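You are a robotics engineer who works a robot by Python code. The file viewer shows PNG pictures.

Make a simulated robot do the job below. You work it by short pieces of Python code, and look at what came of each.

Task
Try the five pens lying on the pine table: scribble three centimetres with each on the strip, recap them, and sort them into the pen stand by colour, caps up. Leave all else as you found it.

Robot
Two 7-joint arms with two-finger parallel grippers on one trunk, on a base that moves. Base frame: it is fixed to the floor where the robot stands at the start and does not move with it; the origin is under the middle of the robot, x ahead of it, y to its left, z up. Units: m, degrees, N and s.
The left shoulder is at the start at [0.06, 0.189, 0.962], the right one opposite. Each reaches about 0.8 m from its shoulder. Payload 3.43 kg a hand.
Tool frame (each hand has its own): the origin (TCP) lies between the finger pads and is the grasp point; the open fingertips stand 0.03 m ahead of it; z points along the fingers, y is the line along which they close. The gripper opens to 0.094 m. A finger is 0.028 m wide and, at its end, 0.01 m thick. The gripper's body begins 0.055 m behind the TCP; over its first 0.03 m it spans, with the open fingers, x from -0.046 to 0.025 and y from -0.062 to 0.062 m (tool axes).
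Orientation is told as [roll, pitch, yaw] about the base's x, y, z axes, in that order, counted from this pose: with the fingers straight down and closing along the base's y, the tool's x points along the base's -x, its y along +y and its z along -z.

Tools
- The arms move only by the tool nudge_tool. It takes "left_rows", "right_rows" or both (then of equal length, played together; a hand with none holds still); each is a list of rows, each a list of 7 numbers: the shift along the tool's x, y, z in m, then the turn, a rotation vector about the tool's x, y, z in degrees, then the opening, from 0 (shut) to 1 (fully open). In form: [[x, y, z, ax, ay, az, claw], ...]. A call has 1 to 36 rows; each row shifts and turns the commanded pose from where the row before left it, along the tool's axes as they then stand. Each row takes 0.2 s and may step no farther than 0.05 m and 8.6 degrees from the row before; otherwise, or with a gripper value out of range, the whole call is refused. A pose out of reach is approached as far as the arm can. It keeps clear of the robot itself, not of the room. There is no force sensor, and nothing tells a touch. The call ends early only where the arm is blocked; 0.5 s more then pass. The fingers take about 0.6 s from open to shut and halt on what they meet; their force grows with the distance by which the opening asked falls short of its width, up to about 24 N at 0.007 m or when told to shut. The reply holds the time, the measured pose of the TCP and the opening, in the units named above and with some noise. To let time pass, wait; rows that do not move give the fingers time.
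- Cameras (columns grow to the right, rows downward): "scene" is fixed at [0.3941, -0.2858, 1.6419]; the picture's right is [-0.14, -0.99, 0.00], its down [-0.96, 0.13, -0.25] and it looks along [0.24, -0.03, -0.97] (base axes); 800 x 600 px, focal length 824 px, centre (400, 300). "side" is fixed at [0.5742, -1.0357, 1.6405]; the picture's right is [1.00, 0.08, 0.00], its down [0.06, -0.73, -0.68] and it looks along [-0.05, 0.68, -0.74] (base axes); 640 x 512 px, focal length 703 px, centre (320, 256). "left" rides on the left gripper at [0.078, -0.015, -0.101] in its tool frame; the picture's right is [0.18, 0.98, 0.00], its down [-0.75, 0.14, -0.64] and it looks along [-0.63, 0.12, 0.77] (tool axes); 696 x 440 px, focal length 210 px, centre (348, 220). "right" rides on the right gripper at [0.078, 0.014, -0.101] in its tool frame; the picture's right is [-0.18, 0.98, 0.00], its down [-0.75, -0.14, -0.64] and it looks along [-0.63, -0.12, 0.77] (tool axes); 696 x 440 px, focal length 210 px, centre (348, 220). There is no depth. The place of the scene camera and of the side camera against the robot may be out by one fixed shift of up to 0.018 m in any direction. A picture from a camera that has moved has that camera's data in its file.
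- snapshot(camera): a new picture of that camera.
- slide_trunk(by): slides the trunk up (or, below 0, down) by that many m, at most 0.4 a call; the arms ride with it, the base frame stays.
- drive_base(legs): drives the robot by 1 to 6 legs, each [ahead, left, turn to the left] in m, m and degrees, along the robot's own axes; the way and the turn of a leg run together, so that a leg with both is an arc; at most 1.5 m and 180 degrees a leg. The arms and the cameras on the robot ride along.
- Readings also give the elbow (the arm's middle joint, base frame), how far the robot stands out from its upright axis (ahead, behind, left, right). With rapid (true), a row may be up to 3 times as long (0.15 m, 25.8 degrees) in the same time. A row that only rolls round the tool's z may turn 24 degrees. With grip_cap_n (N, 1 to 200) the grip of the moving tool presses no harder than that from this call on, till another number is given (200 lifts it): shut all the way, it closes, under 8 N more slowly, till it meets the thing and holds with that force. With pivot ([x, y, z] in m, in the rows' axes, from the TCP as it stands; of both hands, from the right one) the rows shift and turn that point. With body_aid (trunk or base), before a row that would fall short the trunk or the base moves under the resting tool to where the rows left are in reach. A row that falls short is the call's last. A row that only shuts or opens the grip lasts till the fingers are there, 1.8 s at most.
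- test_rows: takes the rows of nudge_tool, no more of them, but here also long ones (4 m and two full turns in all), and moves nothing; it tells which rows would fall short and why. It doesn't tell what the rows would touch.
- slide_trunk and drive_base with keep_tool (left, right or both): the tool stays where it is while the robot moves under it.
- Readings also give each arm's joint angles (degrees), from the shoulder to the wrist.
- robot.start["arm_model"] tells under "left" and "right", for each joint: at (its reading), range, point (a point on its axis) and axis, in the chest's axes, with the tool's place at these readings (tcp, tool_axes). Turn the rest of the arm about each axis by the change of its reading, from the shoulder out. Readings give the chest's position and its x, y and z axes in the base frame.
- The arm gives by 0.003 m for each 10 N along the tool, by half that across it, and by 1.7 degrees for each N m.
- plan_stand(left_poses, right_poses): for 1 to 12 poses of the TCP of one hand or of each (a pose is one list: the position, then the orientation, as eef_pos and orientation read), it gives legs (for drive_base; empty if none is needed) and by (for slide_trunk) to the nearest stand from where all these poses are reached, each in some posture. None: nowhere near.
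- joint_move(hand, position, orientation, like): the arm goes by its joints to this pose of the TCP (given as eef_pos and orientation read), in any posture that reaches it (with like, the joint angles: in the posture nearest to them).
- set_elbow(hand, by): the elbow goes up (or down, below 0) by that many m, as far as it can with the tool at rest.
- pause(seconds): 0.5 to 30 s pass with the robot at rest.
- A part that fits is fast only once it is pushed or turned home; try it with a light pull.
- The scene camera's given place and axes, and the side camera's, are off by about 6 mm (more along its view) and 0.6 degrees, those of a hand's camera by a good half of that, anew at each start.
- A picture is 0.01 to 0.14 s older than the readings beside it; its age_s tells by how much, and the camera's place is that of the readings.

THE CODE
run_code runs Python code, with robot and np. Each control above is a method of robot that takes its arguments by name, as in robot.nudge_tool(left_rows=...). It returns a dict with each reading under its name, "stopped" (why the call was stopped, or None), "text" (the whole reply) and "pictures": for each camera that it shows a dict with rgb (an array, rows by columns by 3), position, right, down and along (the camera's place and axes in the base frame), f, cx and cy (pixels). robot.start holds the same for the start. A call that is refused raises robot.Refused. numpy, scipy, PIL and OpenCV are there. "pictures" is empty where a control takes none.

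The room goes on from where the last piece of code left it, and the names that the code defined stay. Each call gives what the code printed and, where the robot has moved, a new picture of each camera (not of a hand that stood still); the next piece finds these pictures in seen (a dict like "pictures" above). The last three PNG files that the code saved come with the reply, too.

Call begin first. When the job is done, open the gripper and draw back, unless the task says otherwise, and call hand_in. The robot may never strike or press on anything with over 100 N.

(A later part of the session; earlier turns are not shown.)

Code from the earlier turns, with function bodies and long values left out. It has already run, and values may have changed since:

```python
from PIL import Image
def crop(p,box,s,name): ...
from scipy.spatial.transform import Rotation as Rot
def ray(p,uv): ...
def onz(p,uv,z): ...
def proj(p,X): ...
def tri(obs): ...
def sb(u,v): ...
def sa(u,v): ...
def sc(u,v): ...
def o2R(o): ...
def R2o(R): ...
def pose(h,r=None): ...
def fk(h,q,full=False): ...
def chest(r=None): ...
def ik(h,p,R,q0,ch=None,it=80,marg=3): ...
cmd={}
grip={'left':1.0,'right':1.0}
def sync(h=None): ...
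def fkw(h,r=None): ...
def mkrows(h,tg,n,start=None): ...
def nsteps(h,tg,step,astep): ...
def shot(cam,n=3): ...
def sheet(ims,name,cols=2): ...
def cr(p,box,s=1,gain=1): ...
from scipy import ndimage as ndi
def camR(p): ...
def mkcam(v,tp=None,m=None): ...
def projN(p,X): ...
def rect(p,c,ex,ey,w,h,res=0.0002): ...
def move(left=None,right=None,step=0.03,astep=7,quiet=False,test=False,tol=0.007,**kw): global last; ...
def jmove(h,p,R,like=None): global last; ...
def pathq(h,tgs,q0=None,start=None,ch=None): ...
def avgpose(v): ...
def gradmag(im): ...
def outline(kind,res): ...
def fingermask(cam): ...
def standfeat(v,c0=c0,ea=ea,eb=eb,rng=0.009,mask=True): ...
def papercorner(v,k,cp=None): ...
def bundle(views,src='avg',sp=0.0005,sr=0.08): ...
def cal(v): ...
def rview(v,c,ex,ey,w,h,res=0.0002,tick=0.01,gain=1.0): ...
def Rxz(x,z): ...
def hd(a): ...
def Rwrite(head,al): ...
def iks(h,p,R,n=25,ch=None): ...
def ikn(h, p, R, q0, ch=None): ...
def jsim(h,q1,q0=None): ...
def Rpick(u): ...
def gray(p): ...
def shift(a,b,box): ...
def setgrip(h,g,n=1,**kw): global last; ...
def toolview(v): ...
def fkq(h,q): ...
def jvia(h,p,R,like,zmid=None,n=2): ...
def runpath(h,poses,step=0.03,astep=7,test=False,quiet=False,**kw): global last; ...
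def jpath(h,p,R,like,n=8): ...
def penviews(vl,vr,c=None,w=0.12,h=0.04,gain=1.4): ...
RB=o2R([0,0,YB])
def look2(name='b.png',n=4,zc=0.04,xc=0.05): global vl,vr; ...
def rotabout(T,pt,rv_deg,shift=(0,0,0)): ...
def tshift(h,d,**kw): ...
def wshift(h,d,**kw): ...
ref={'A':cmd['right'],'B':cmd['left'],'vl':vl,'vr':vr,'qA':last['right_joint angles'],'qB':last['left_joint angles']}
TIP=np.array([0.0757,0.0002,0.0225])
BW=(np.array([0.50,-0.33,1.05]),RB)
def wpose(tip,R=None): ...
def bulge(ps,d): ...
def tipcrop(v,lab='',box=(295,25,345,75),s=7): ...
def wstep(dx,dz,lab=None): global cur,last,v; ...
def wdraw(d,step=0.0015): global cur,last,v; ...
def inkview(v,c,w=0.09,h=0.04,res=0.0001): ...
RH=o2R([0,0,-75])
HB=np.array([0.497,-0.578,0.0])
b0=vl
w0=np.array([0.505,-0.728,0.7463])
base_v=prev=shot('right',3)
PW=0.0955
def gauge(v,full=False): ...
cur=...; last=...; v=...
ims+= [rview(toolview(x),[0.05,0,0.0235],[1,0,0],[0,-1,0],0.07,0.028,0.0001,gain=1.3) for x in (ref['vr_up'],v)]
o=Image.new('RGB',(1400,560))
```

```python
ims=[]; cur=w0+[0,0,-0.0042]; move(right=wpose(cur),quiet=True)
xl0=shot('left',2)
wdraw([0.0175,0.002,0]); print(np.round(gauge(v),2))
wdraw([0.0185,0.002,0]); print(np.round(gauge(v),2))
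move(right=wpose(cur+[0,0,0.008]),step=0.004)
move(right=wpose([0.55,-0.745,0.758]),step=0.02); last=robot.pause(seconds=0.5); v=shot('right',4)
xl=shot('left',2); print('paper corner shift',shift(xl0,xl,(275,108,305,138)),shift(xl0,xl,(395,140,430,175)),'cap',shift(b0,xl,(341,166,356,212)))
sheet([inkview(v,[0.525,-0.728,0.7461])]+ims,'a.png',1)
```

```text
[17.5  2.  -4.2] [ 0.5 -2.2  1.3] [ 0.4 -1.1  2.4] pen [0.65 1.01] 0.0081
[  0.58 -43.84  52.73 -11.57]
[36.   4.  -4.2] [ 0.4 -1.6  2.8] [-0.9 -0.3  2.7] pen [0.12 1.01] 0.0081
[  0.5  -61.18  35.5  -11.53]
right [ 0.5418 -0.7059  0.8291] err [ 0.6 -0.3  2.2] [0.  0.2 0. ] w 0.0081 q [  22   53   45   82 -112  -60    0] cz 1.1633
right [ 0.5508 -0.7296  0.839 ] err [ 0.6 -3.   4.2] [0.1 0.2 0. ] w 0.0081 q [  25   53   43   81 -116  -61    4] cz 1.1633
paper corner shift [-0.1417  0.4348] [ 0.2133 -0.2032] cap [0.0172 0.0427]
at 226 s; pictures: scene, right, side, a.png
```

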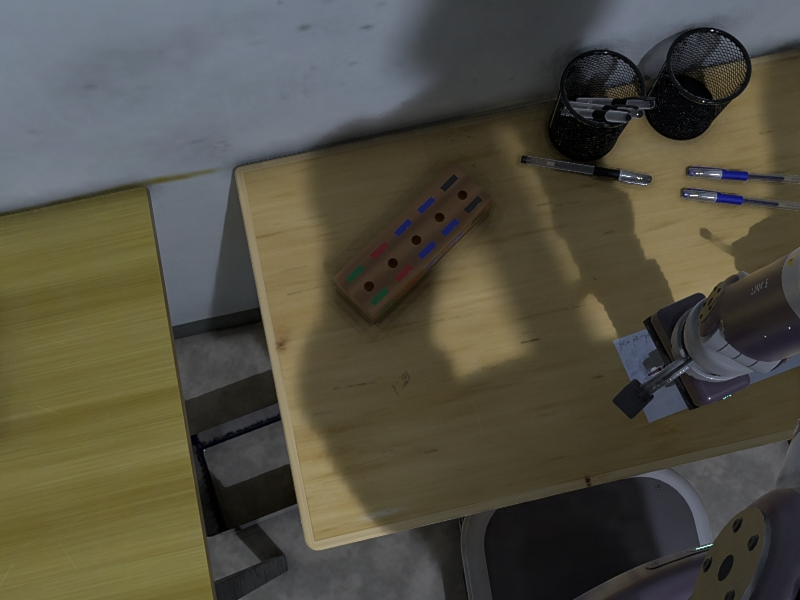

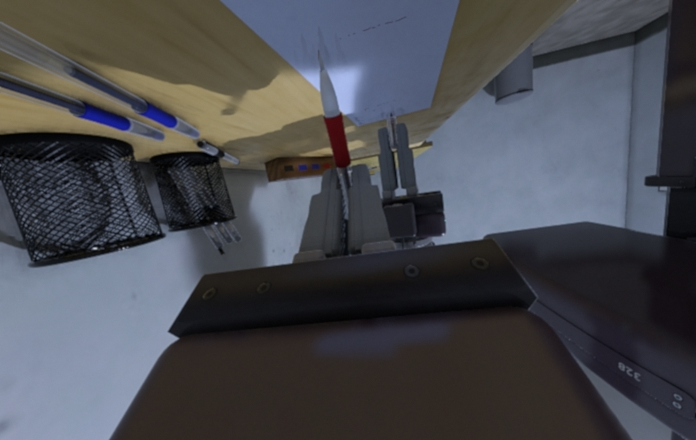

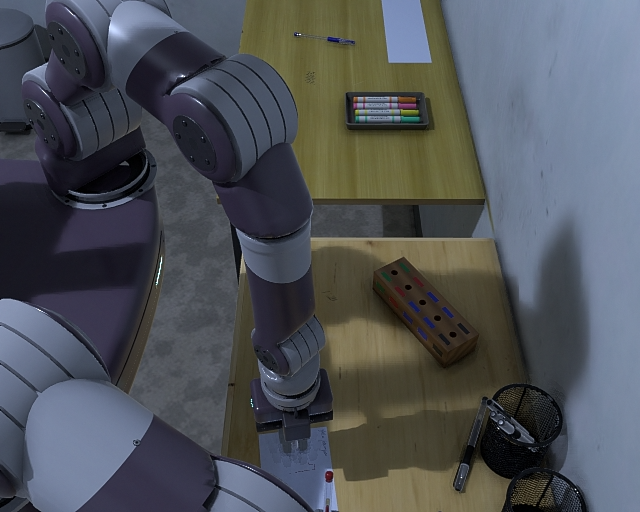

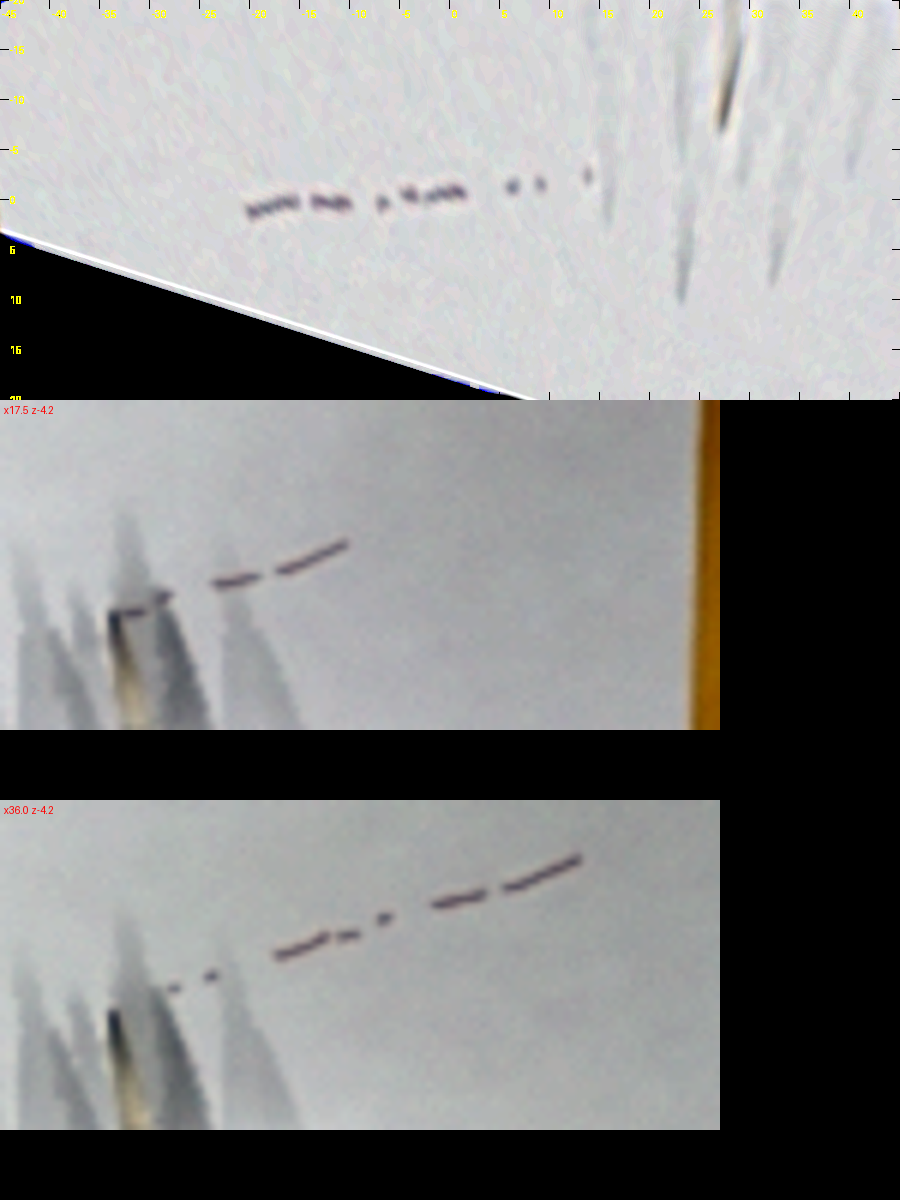

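```python
def dry(pts,n=1):
    global last,v
    out=[]
    for p in pts:
        move(right=wpose(p),step=0.0015,quiet=True); last=robot.pause(seconds=0.5); v=shot('right',n); g=gauge(v)[0]
        out.append(g-(p[2]-0.7463)*1000); print(((p-w0)*1000).round(1),'g %.2f off %.2f'%(g,out[-1]),((pose('right')[0]-cmd['right'][0])*1000).round(1),((fkw('right')[0]-cmd['right'][0])*1000).round(1),last['chest position'][2])
    return np.array(out)
move(right=wpose(w0+[0.036,0.004,0.002]),step=0.005)
line=[w0+[x,x/9,-0.0005] for x in np.linspace(0,0.036,7)]
o1=dry(line[::-1]); o2=dry(line[1:])
```

```text
right [ 0.5404 -0.7075  0.8274] err [-0.8 -1.9  2.3] [0.1 0.2 0. ] w 0.0081 q [  22   53   45   82 -112  -60    0] cz 1.1633
[36.   4.  -0.5] g 5.10 off 5.60 [ 0.3 -2.5  4. ] [ 0.3 -1.3  3.8] 1.1633
[30.   3.3 -0.5] g 3.21 off 3.71 [ 0.7 -3.1  2.7] [ 0.  -0.8  1.5] 1.1633
[24.   2.7 -0.5] g 4.11 off 4.61 [-0.7 -1.8  3.4] [-0.2 -0.2  2.3] 1.1633
[18.   2.  -0.5] g 4.03 off 4.53 [-0.1 -1.7  2. ] [ 0.1 -0.7  2.6] 1.1633
[12.   1.3 -0.5] g 3.28 off 3.78 [-0.4 -1.2  1.4] [-0.3 -1.2  1.7] 1.1633
[ 6.   0.7 -0.5] g 3.20 off 3.70 [ 1.4 -2.   2. ] [-0.1 -0.2  1.6] 1.1633
[ 0.   0.  -0.5] g 3.01 off 3.51 [-0.3 -2.4  1.5] [-1.2 -0.5  1.4] 1.1633
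[ 6.   0.7 -0.5] g 2.97 off 3.47 [-0.7 -1.6  1.7] [-0.5 -1.   1.4] 1.1633
[12.   1.3 -0.5] g 3.96 off 4.46 [-0.1 -2.7  1.6] [-0.2 -1.2  2.5] 1.1633
[18.   2.  -0.5] g 4.14 off 4.64 [ 1.2 -2.3  1.6] [-0.1 -0.5  2.5] 1.1633
[24.   2.7 -0.5] g 3.89 off 4.39 [-0.3 -1.9  2. ] [-1.5 -0.4  2. ] 1.1633
[30.   3.3 -0.5] g 4.19 off 4.69 [ 0.9 -1.7  3.2] [-0.1 -1.   2.8] 1.1633
[36.   4.  -0.5] g 3.88 off 4.38 [-0.1 -1.1  1.9] [-0.3  0.   2.2] 1.1633
at 250 s; pictures: scene, right, side
```

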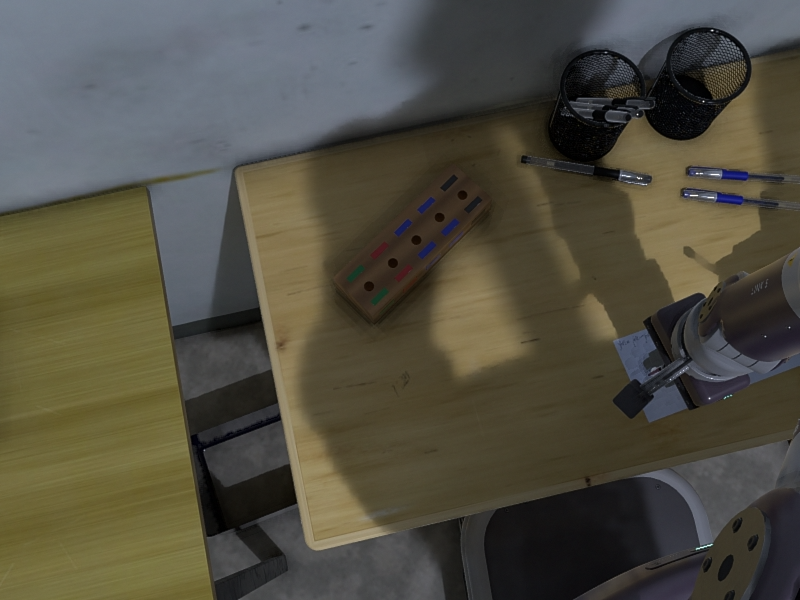

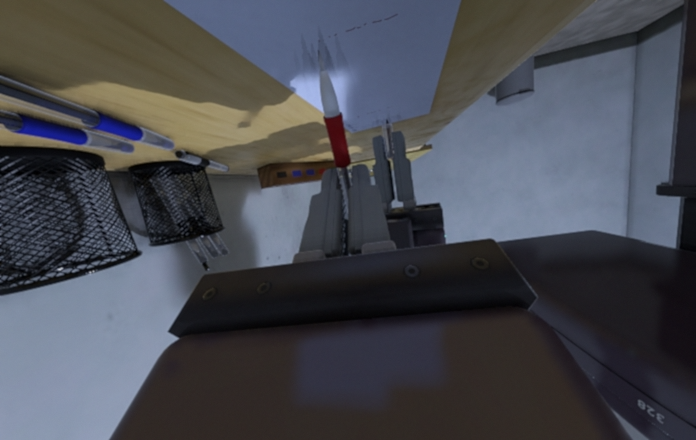

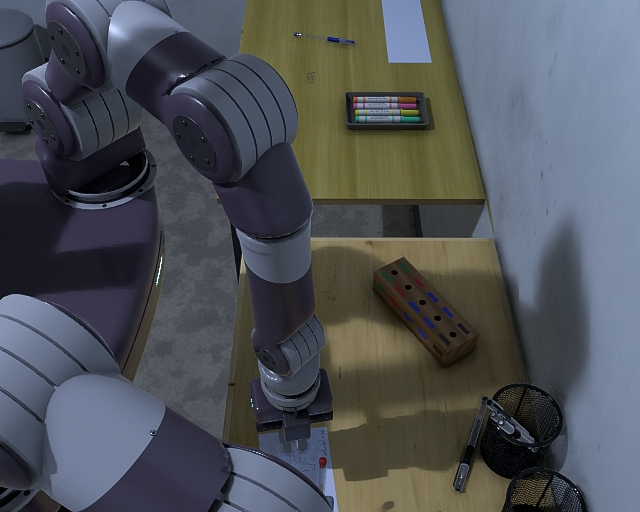

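```python
ims=[]; cur=w0+[0.036,0.004,-0.0053]; move(right=wpose(cur),step=0.001,quiet=True); robot.pause(seconds=0.5)
wdraw([-0.036,-0.004,0.0004]); print(np.round(gauge(v),2))
move(right=wpose(cur+[0,0,0.008]),step=0.004)
move(right=wpose([0.55,-0.745,0.755]),step=0.02); last=robot.pause(seconds=0.5); v=shot('right',4)
xl=shot('left',2); print('paper corner shift',shift(xl0,xl,(275,108,305,138)),shift(xl0,xl,(395,140,430,175)),'cap',shift(b0,xl,(341,166,356,212)))
sheet([inkview(v,[0.525,-0.728,0.7461])],'a.png',1)
```

```text
[ 0.   0.  -4.9] [ 2.  -1.8  2.7] [ 1.8 -0.4  3. ] pen [-0.19  1.08] 0.0081
[  0.12 -48.99  46.37  -1.9 ]
right [ 0.5069 -0.7126  0.8284] err [ 1.7 -3.   2.2] [-0.1  0.3 -0.2] w 0.0081 q [  25   51   48   86 -112  -58   -6] cz 1.1633
right [ 0.5497 -0.727   0.833 ] err [-0.5 -0.4  1.2] [0.  0.2 0. ] w 0.0081 q [  24   54   42   81 -116  -61    3] cz 1.1633
paper corner shift [8.2751 4.6979] [0.8434 0.4019] cap [-0.0281  0.0506]
at 260 s; pictures: scene, right, side, a.png
```

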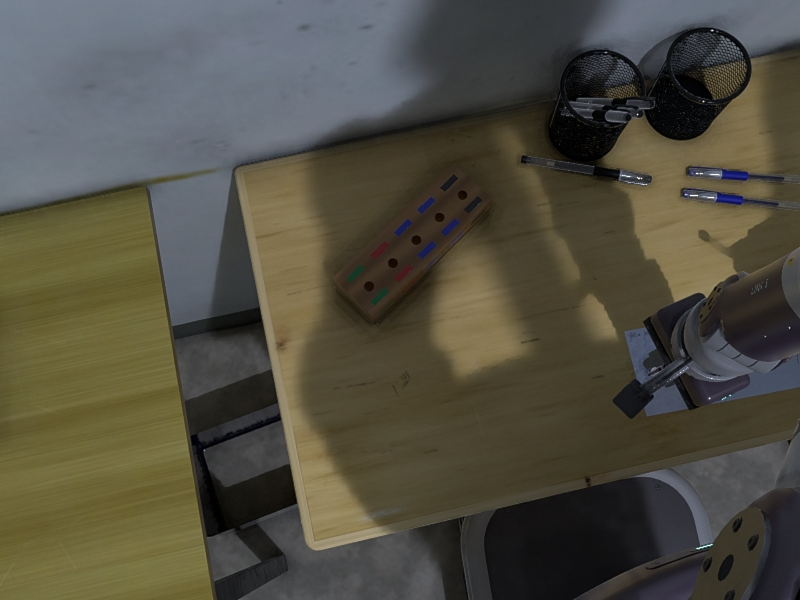

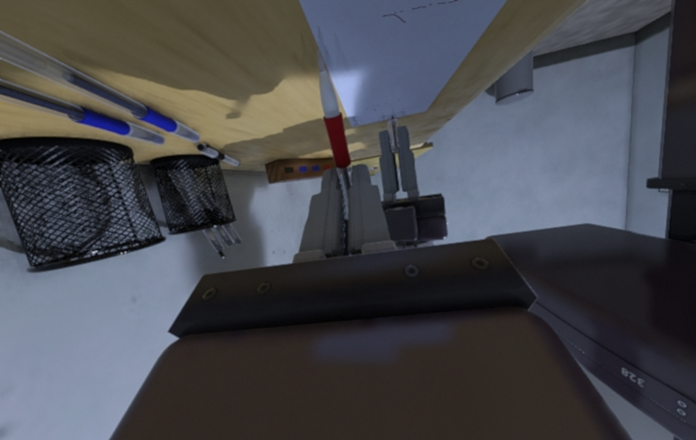

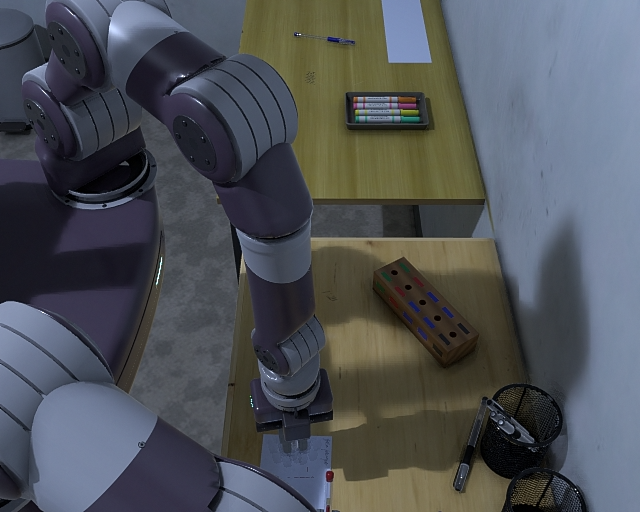

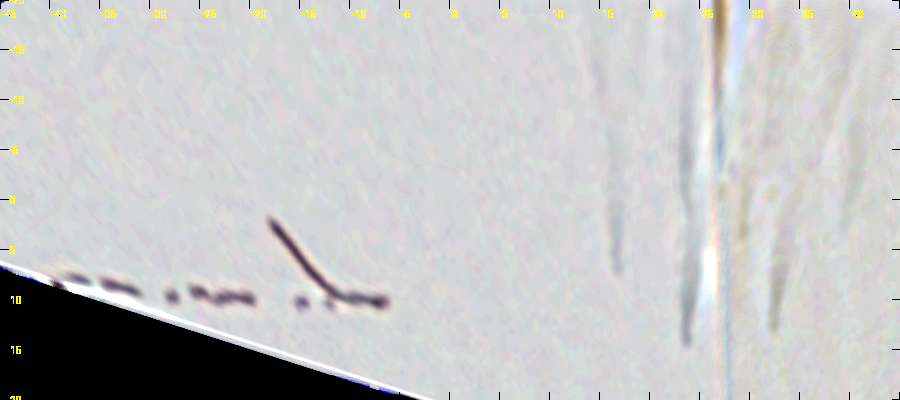

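```python
def j1stroke(h,L,n=6):
    # turn the whole arm about its first (upright) joint, so that the tip travels L toward +y
    global last
    X,T,pts,axs=fk(h,last[h+'_joint angles'],True); a=axs[0]*np.sign(axs[0][2])
    a_t=T.T@a; c_t=T.T@(pts[0]-X); rad=np.linalg.norm(np.cross(a_t,TIP-c_t)); dth=L/rad/n
    Q=Rot.from_rotvec(a_t*dth).as_matrix(); sh=c_t-Q@c_t
    last=robot.nudge_tool(**{h+'_rows':[[*map(float,sh),*map(float,np.degrees(a_t*dth)),float(grip[h])]]*n})
    if last['stopped'] or 'short' in last['text']: print(last['text']); raise RuntimeError
    p,R=cmd[h]
    for i in range(n): p,R=p+R@sh,R@Q
    cmd[h]=(p,R); last=robot.pause(seconds=0.5)
def rep(lab,n=2):
    global v
    v=shot('right',n); g=gauge(v); tip=cmd['right'][0]+cmd['right'][1]@TIP
    print(lab,'tip',tip.round(4),'g',np.round(g,2),last['right_joint angles'],last['chest position'][2]); return g[0]
move(right=wpose([0.492,-0.80,0.755]),step=0.02)
move(right=wpose([0.492,-0.80,0.7448]),step=0.003); last=robot.pause(seconds=0.5)
rep('start')
for i in range(3): j1stroke('right',0.012,2); rep(i)
j1stroke('right',-0.036,6); rep('back')
print(pose('left')[0],cmd['left'][0])
```

```text
right [ 0.493  -0.781   0.8328] err [0.8 0.6 1. ] [-0.1  0.2 -0.1] w 0.0076 q [  38   53   44   84 -128  -59   -1] cz 1.1633
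right [ 0.4939 -0.7824  0.8224] err [ 1.7 -0.8  0.8] [0.1 0.3 0. ] w 0.0076 q [  38   55   44   83 -127  -59   -1] cz 1.1633
start tip [ 0.492  -0.8     0.7448] g [  2.19 -31.04  61.27  -1.99] [38.0, 54.9, 43.8, 82.8, -127.4, -59.1, -1.1] 1.1633
0 tip [ 0.4932 -0.7881  0.7448] g [  1.59 -32.91  60.24  -1.88] [35.4, 54.9, 43.9, 82.8, -127.2, -59.0, -1.7] 1.1633
1 tip [ 0.4939 -0.7761  0.7448] g [  1.93 -34.86  57.8   -2.04] [32.5, 55.0, 43.8, 82.7, -127.1, -59.2, -1.5] 1.1633
2 tip [ 0.4939 -0.7641  0.7448] g [  1.59 -34.11  59.07  -1.85] [29.7, 54.8, 43.8, 82.9, -127.4, -58.8, -1.2] 1.1633
back tip [ 0.4918 -0.8     0.7446] g [  1.96 -30.75  61.89  -2.05] [38.0, 54.9, 43.7, 83.0, -127.4, -58.9, -1.4] 1.1633
[ 0.4977 -0.5782  0.7945] [ 0.497  -0.578   0.7922]
at 269 s; pictures: scene, right, side
```

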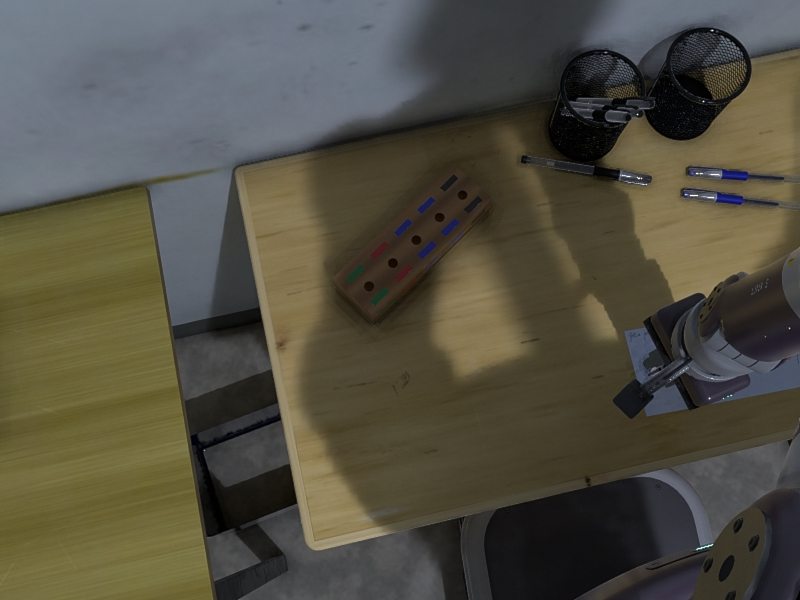

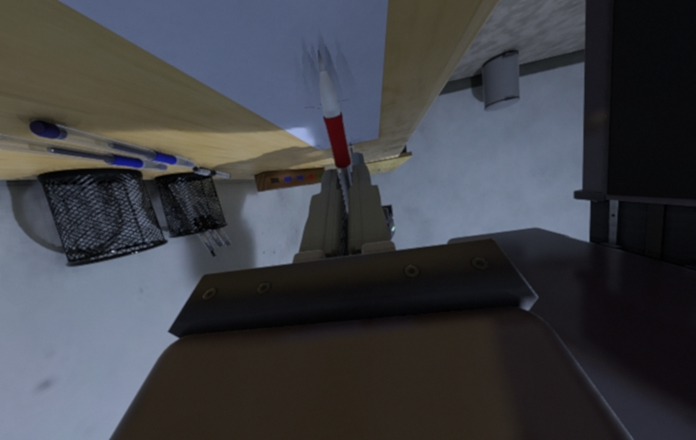

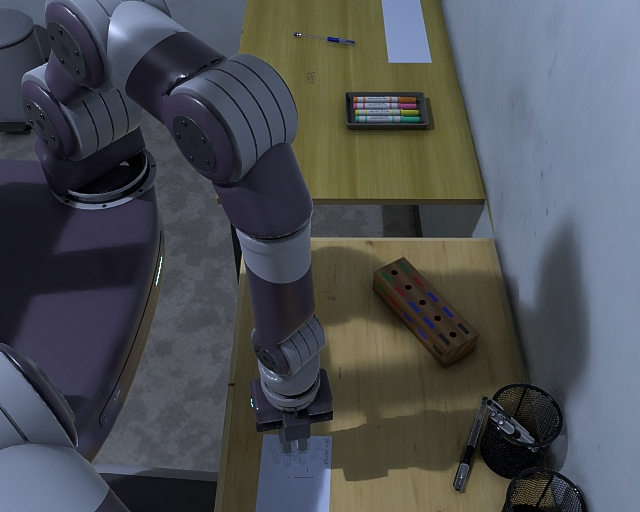

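```python
v=shot('right',4); print(last['right_grip_width'])
sheet([rview(toolview(x),[0.035,0,0.0235],[1,0,0],[0,-1,0],0.1,0.028,0.0001,gain=1.3) for x in (ref['vr_up'],v)],'a.png',1)
s1=shot('side',3); cr(s1,(240,400,360,512),6,1.3).save('b.png')
```

```text
0.0076
at 269 s; pictures: a.png, b.png
```

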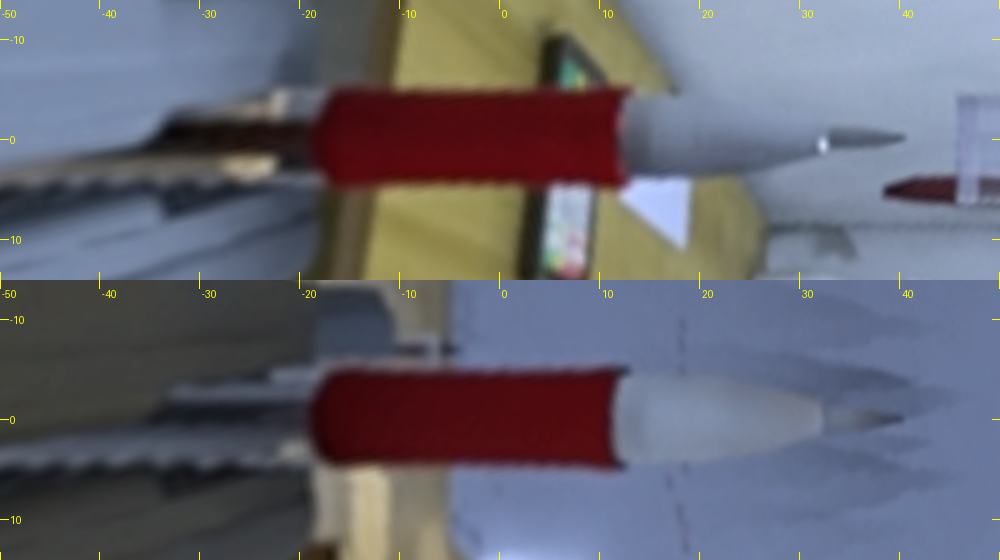

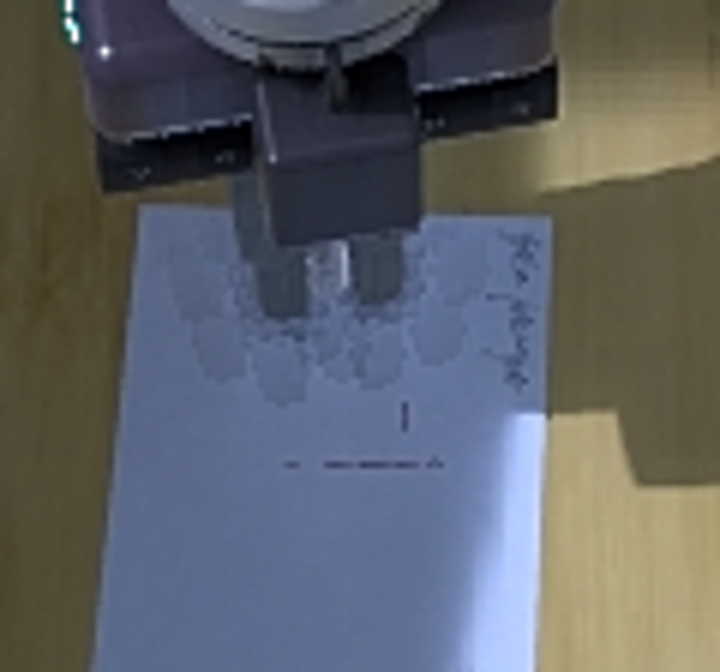

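```python
xl0=shot('left',2)
wshift('right',[0,0,0.7436-0.7446],quiet=True); last=robot.pause(seconds=0.5); rep('a')
wshift('right',[0,0,-0.001],quiet=True); last=robot.pause(seconds=0.5); rep('b')
j1stroke('right',0.036,2); rep('end')
wshift('right',[0,0,0.008],step=0.004,quiet=True)
move(right=wpose([0.515,-0.825,0.755]),step=0.02); last=robot.pause(seconds=0.5); v=shot('right',4)
xl=shot('left',2); print('paper corner shift',shift(xl0,xl,(280,112,315,142)),shift(xl0,xl,(395,140,435,180)),'cap',shift(b0,xl,(341,166,356,212)))
sheet([inkview(v,[0.505,-0.77,0.7461],w=0.07,h=0.10)],'a.png',1)
```

```text
a tip [ 0.4918 -0.8     0.7436] g [  1.24 -31.39  62.3   -2.01] [38.0, 55.1, 43.6, 82.8, -127.4, -59.0, -1.3] 1.1633
b tip [ 0.4918 -0.8     0.7426] g [  0.43 -31.4   63.49  -1.97] [37.9, 55.2, 43.6, 82.7, -127.3, -58.9, -1.4] 1.1633
end tip [ 0.4939 -0.7641  0.7427] g [ -0.84 -34.14  62.73  -2.  ] [29.7, 55.6, 43.6, 82.6, -127.2, -59.0, -1.5] 1.1633
right [ 0.5152 -0.8075  0.8325] err [ 0.  -0.9  0.7] [ 0.1  0.1 -0.1] w 0.0076 q [  39   56   39   80 -131  -63    4] cz 1.1633
paper corner shift [ 1.4084 -3.1506] [ 1.6053 -0.5581] cap [-0.0302  0.088 ]
at 275 s; pictures: scene, right, side, a.png
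```

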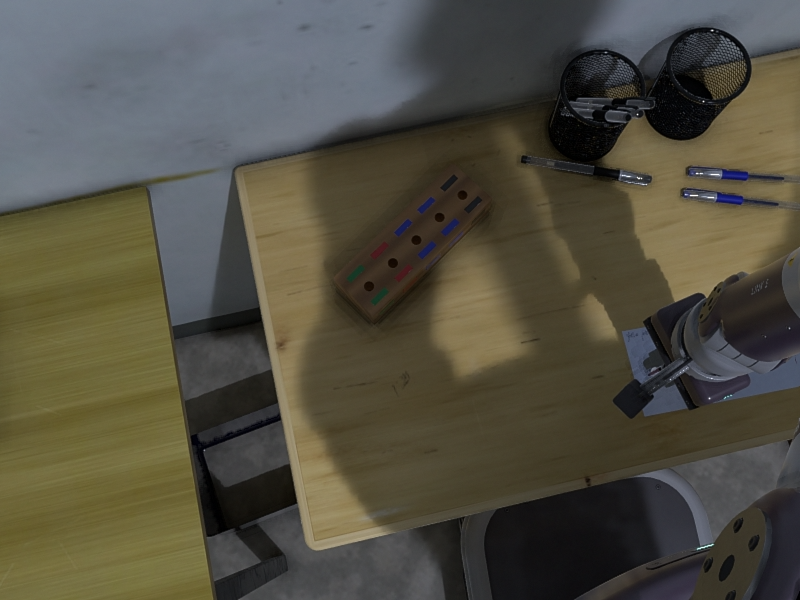

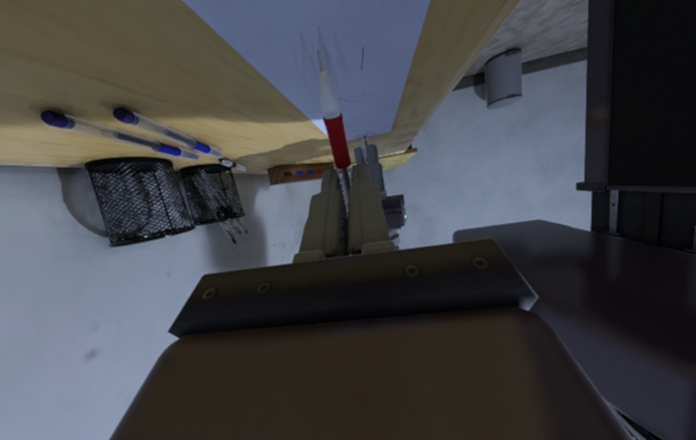

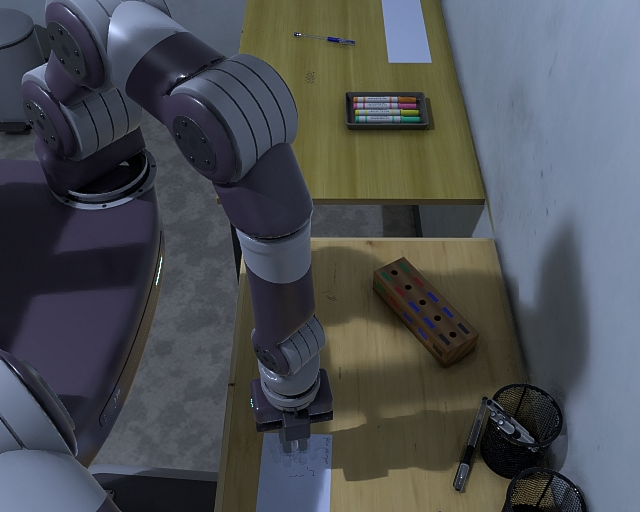

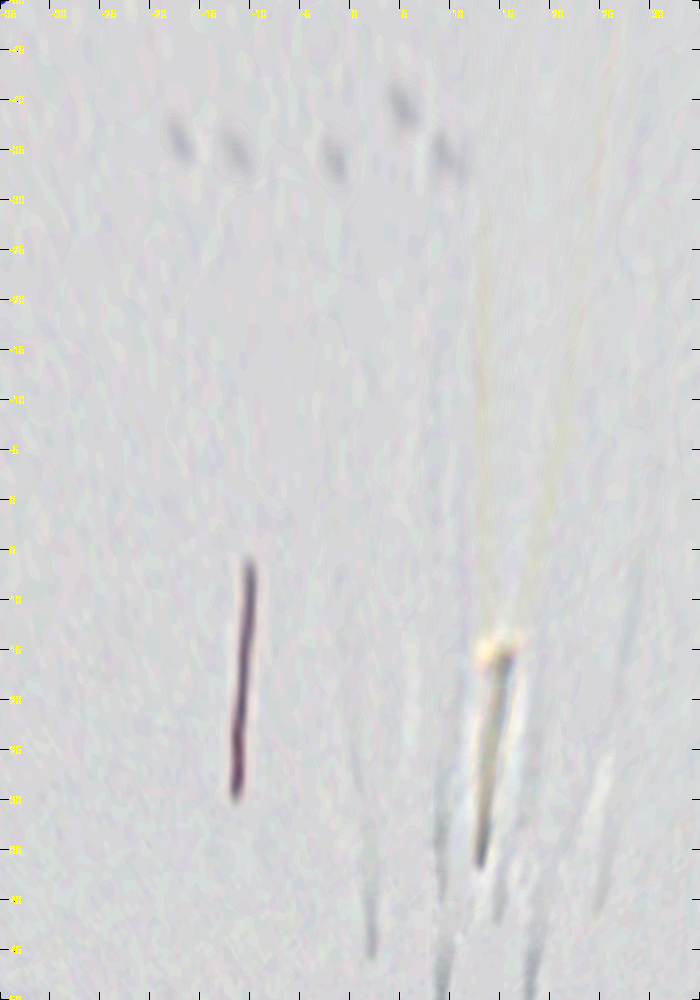

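```python
move(left=(HB+[0,0,0.82],RH),step=0.01)
move(left=([0.52,-0.50,0.95],RH)); move(left=BW)
move(right=wpose([0.51,-0.60,0.846]))
ps=jpath('right',ref['A'][0],ref['A'][1],ref['qA']); runpath('right',bulge(ps,[0.03,0,0]))
move(left=(ref['B'][0]+[0,0,0.055],RB)); move(left=(ref['B'][0]+[0,0,0.045],RB),step=0.005); last=robot.pause(seconds=0.5)
look2(zc=0.085)
```

```text
left [ 0.4967 -0.5771  0.8182] err [-0.3  0.9 -1.8] [ 0.1 -0.1  0.3] w 0.0096 q [-37  33  48  94   0   6 -38] cz 1.1632
left [ 0.5204 -0.502   0.9506] err [ 0.4 -2.   0.6] [ 0.1 -0.1  0.2] w 0.0096 q [-22   9  40 111   0  20 -53] cz 1.1633
left [ 0.5018 -0.3316  1.0497] err [ 1.8 -1.6 -0.3] [ 0.1 -0.1 -0.1] w 0.0096 q [ 13  -8  31 121   0  36 -66] cz 1.1649
right [ 0.5116 -0.5824  0.9249] err [ 1.4 -0.8  2.1] [ 0.1  0.  -0.2] w 0.0076 q [ -2  29  52 102 -87 -60  -3] cz 1.1659
right [ 0.5143 -0.5465  0.9225] err [ 0.9 -0.3  2. ] [ 0.   0.  -0.1] w 0.0076 q [ -6  63  33 109 -70 -98 156] cz 1.1659
left [ 0.5191 -0.5226  1.0652] err [-0.8  0.   1.2] [ 0.1 -0.1 -0.1] w 0.0096 q [-26  -1  28 114   0  40 -27] cz 1.1705
left [ 0.5205 -0.5216  1.0525] err [ 0.6  1.  -1.5] [ 0.1 -0.  -0.1] w 0.0096 q [-26   0  29 113   0  38 -27] cz 1.1705
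at 292 s; pictures: scene, right, left, side, b.png
```

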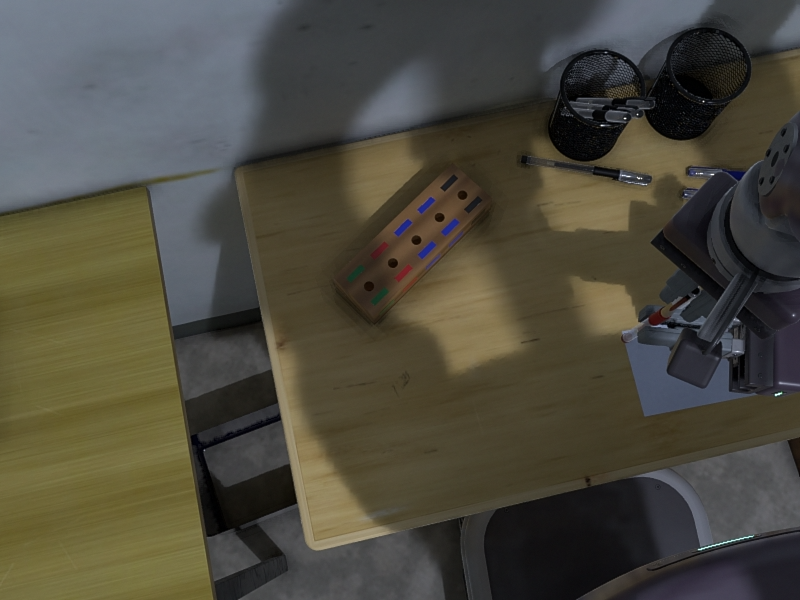

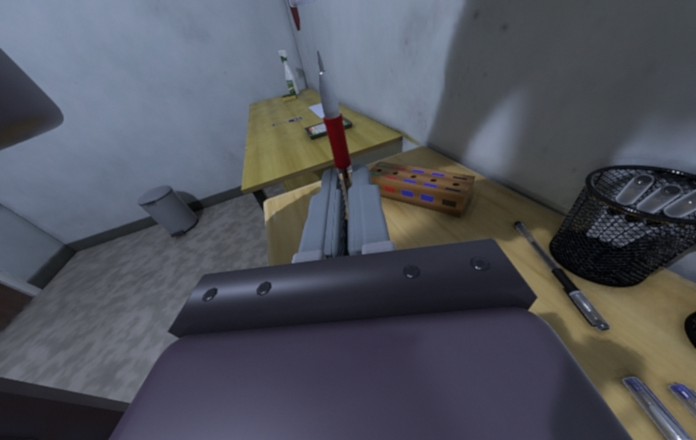

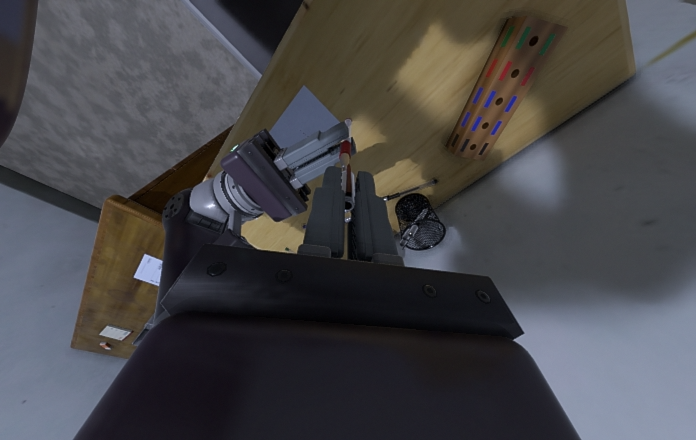

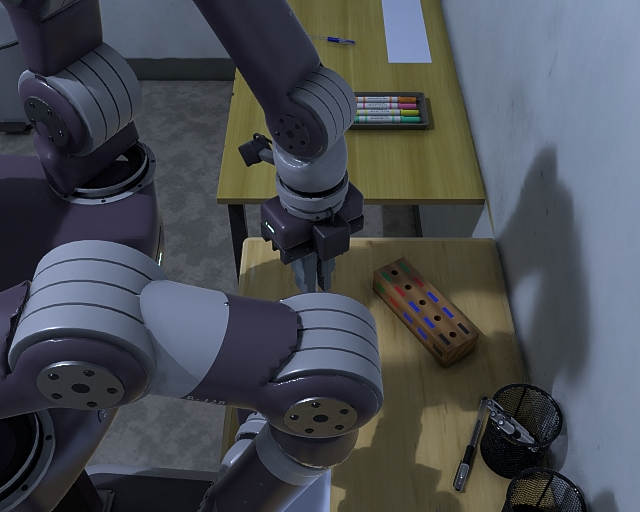

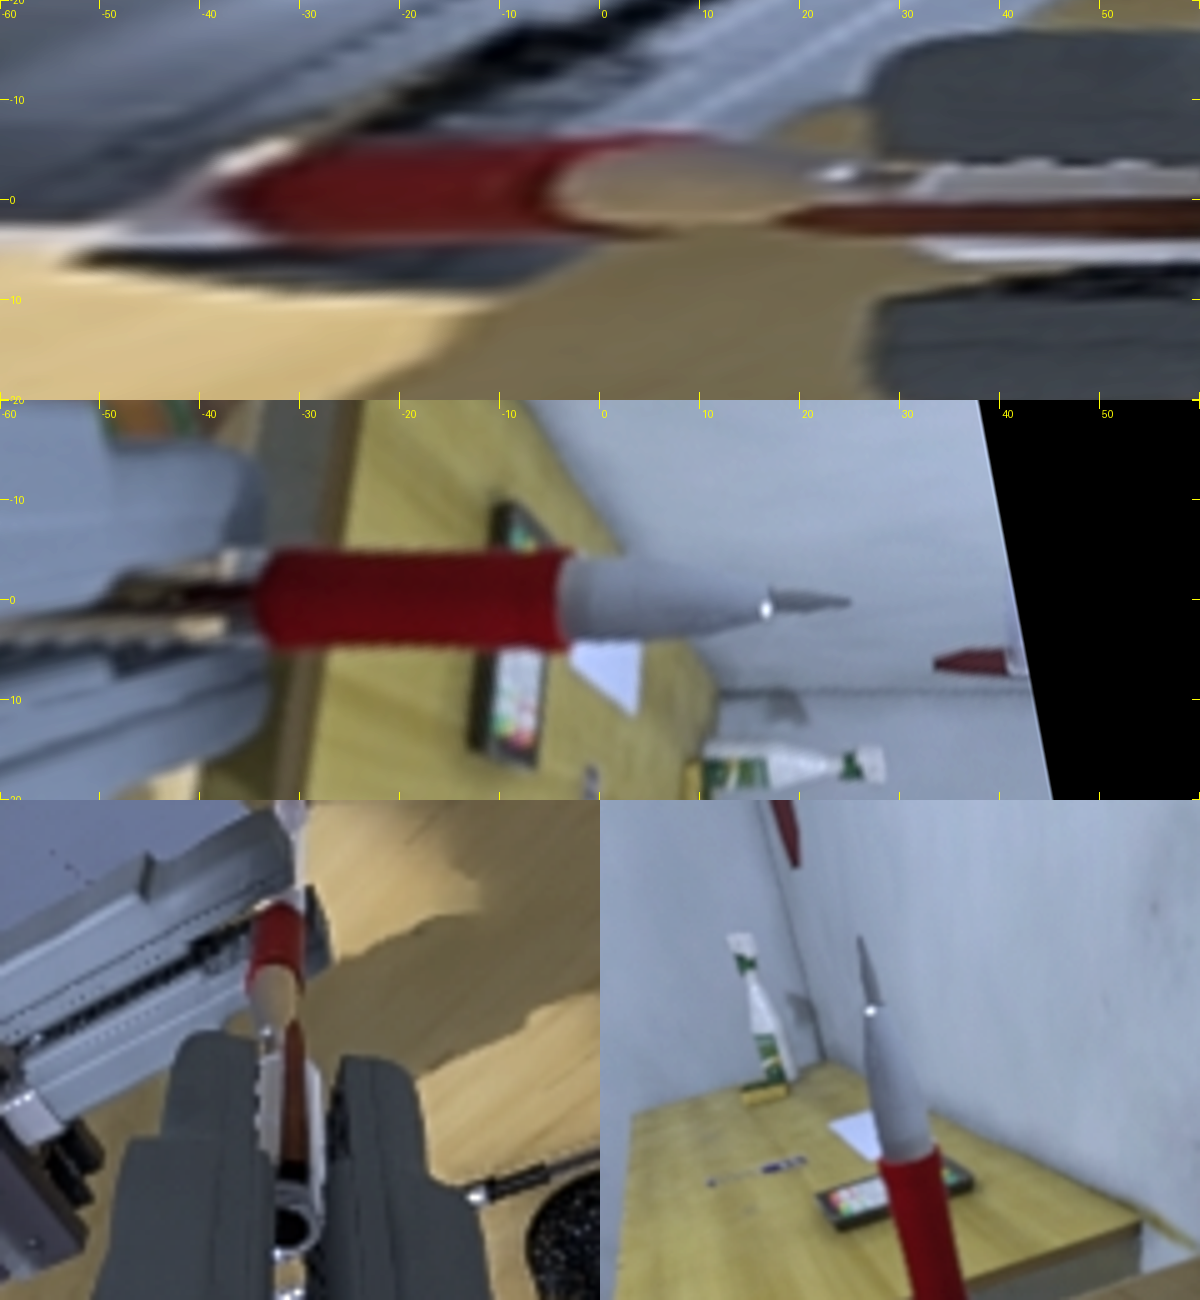

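```python
pA,RA_=cmd['right']
def hsolve(dA,dB):
    # horizontal shift with components dA along the right hand's y and dB along the left hand's y
    M=np.array([cmd['right'][1][:2,1],cmd['left'][1][:2,1]]); return np.r_[np.linalg.solve(M,[dA,dB]),0]
T=rotabout(cmd['right'],pA+RA_@[0.017,0,0.0225],-3.2*RA_[:,1],hsolve(-0.0010,0.0009)+[0,0,-0.0015])
move(right=T); move(left=(ref['B'][0]+[0,0,0.037],RB),step=0.004); last=robot.pause(seconds=0.5)
look2(zc=0.075)
```

```text
right [ 0.5133 -0.5452  0.9214] err [ 0.6 -0.2  1.1] [ 0.1  0.2 -0.2] w 0.0076 q [ -7  62  33 110 -68 -95 157] cz 1.1705
left [ 0.5204 -0.5222  1.0453] err [ 0.5  0.4 -0.7] [ 0.1 -0.1 -0.1] w 0.0096 q [-26   1  30 113   0  36 -27] cz 1.1705
at 295 s; pictures: scene, right, left, side, b.png
```

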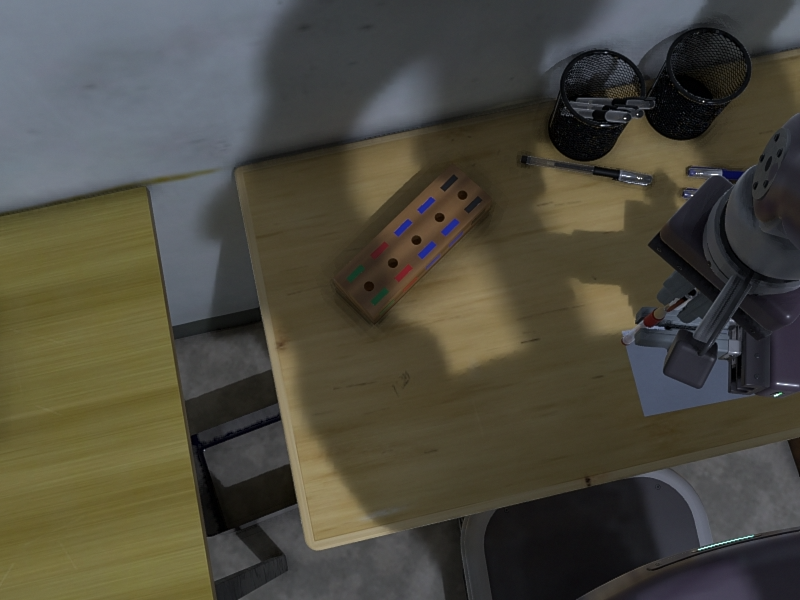

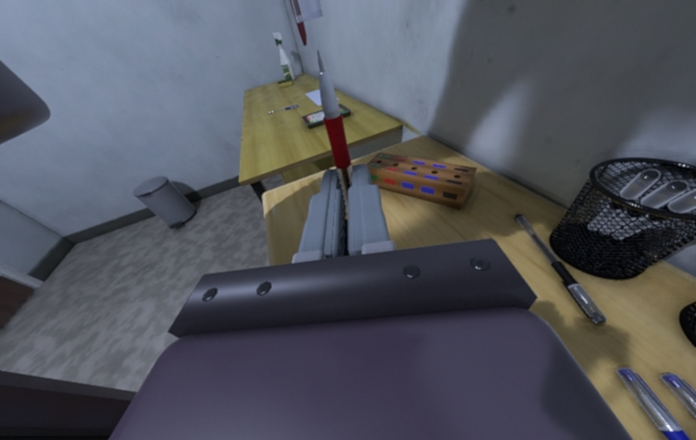

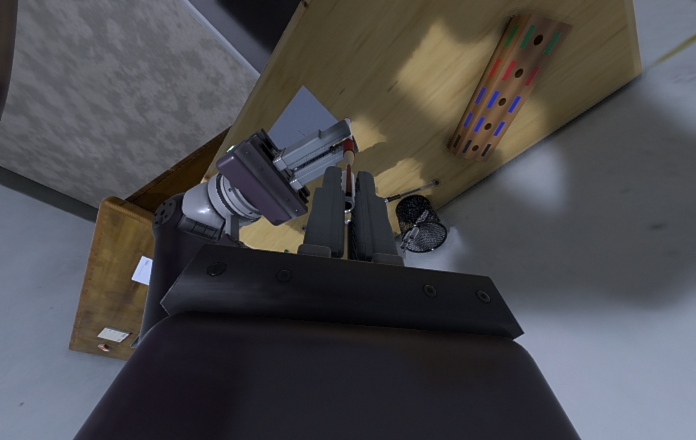

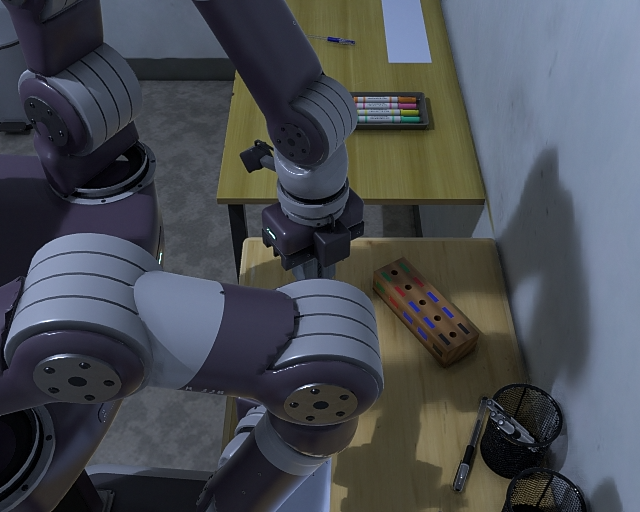

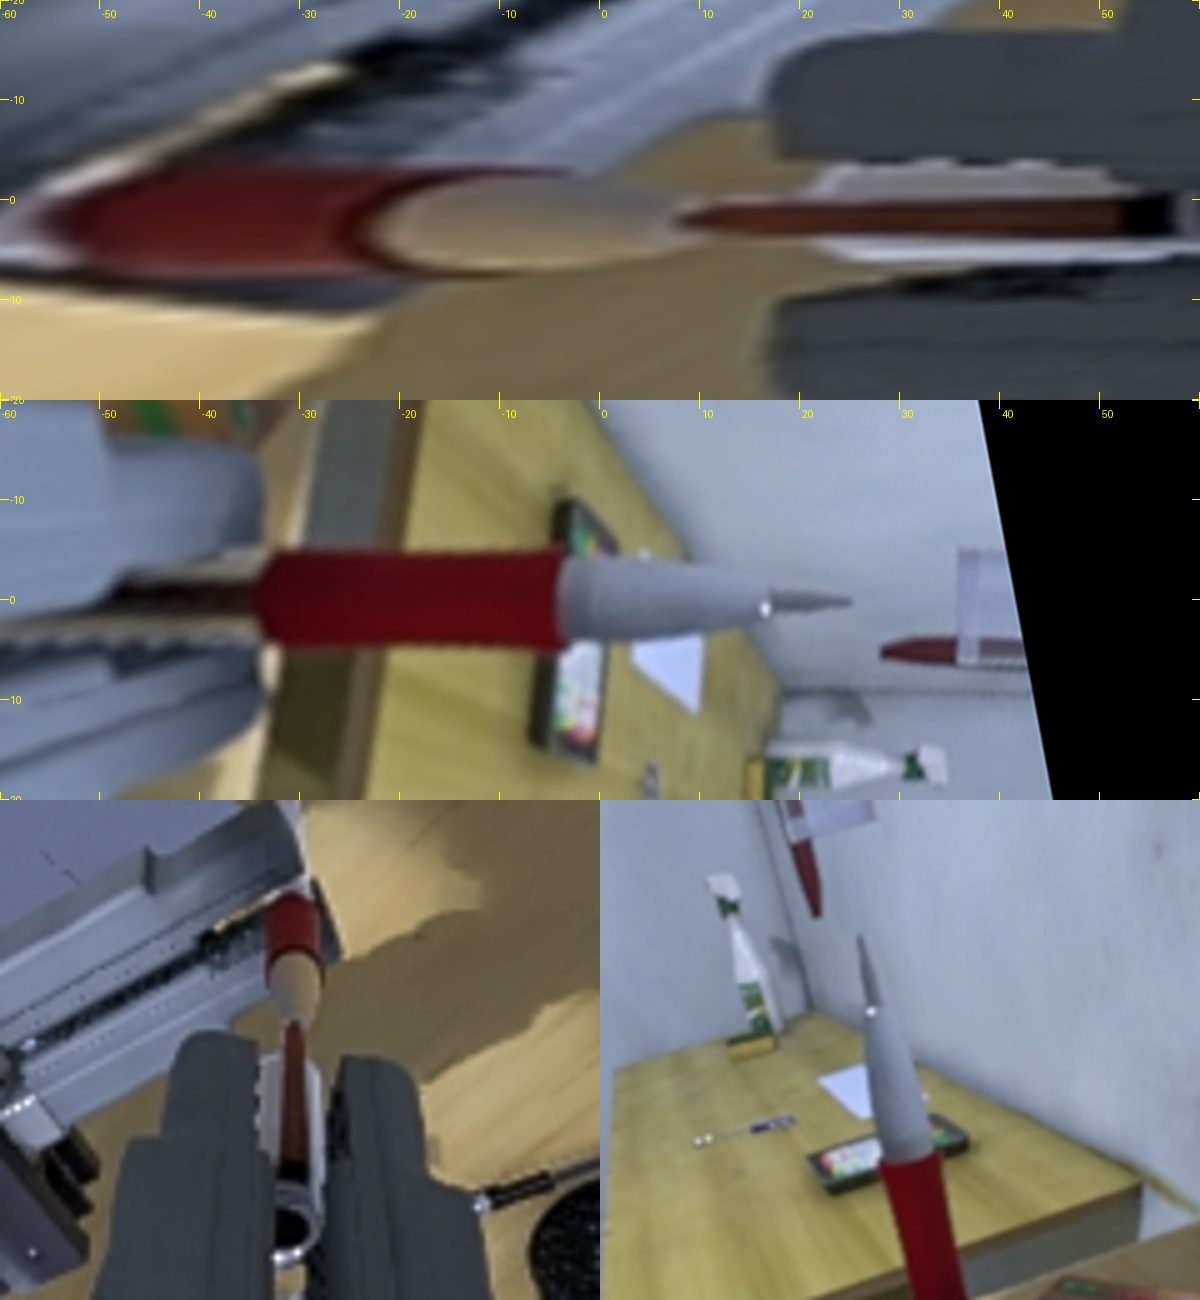

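```python
wshift('left',hsolve(0.0004,0.0017))
wshift('left',[0,0,-0.012],step=0.003); wshift('left',[0,0,-0.012],step=0.003); last=robot.pause(seconds=0.5)
look2(zc=0.06)
```

```text
left [ 0.5208 -0.5197  1.0456] err [ 0.1  1.3 -0.4] [ 0.1 -0.1 -0.1] w 0.0096 q [-26   1  30 113   0  36 -27] cz 1.1705
left [ 0.5217 -0.5209  1.0336] err [ 1.   0.1 -0.4] [ 0.1 -0.1 -0.1] w 0.0096 q [-26   2  31 113   0  34 -27] cz 1.1705
left [ 0.5226 -0.5203  1.0232] err [1.9 0.7 1.2] [ 0.1 -0.  -0.1] w 0.0096 q [-26   3  32 113   0  32 -27] cz 1.1705
at 298 s; pictures: scene, left, side, b.png
```

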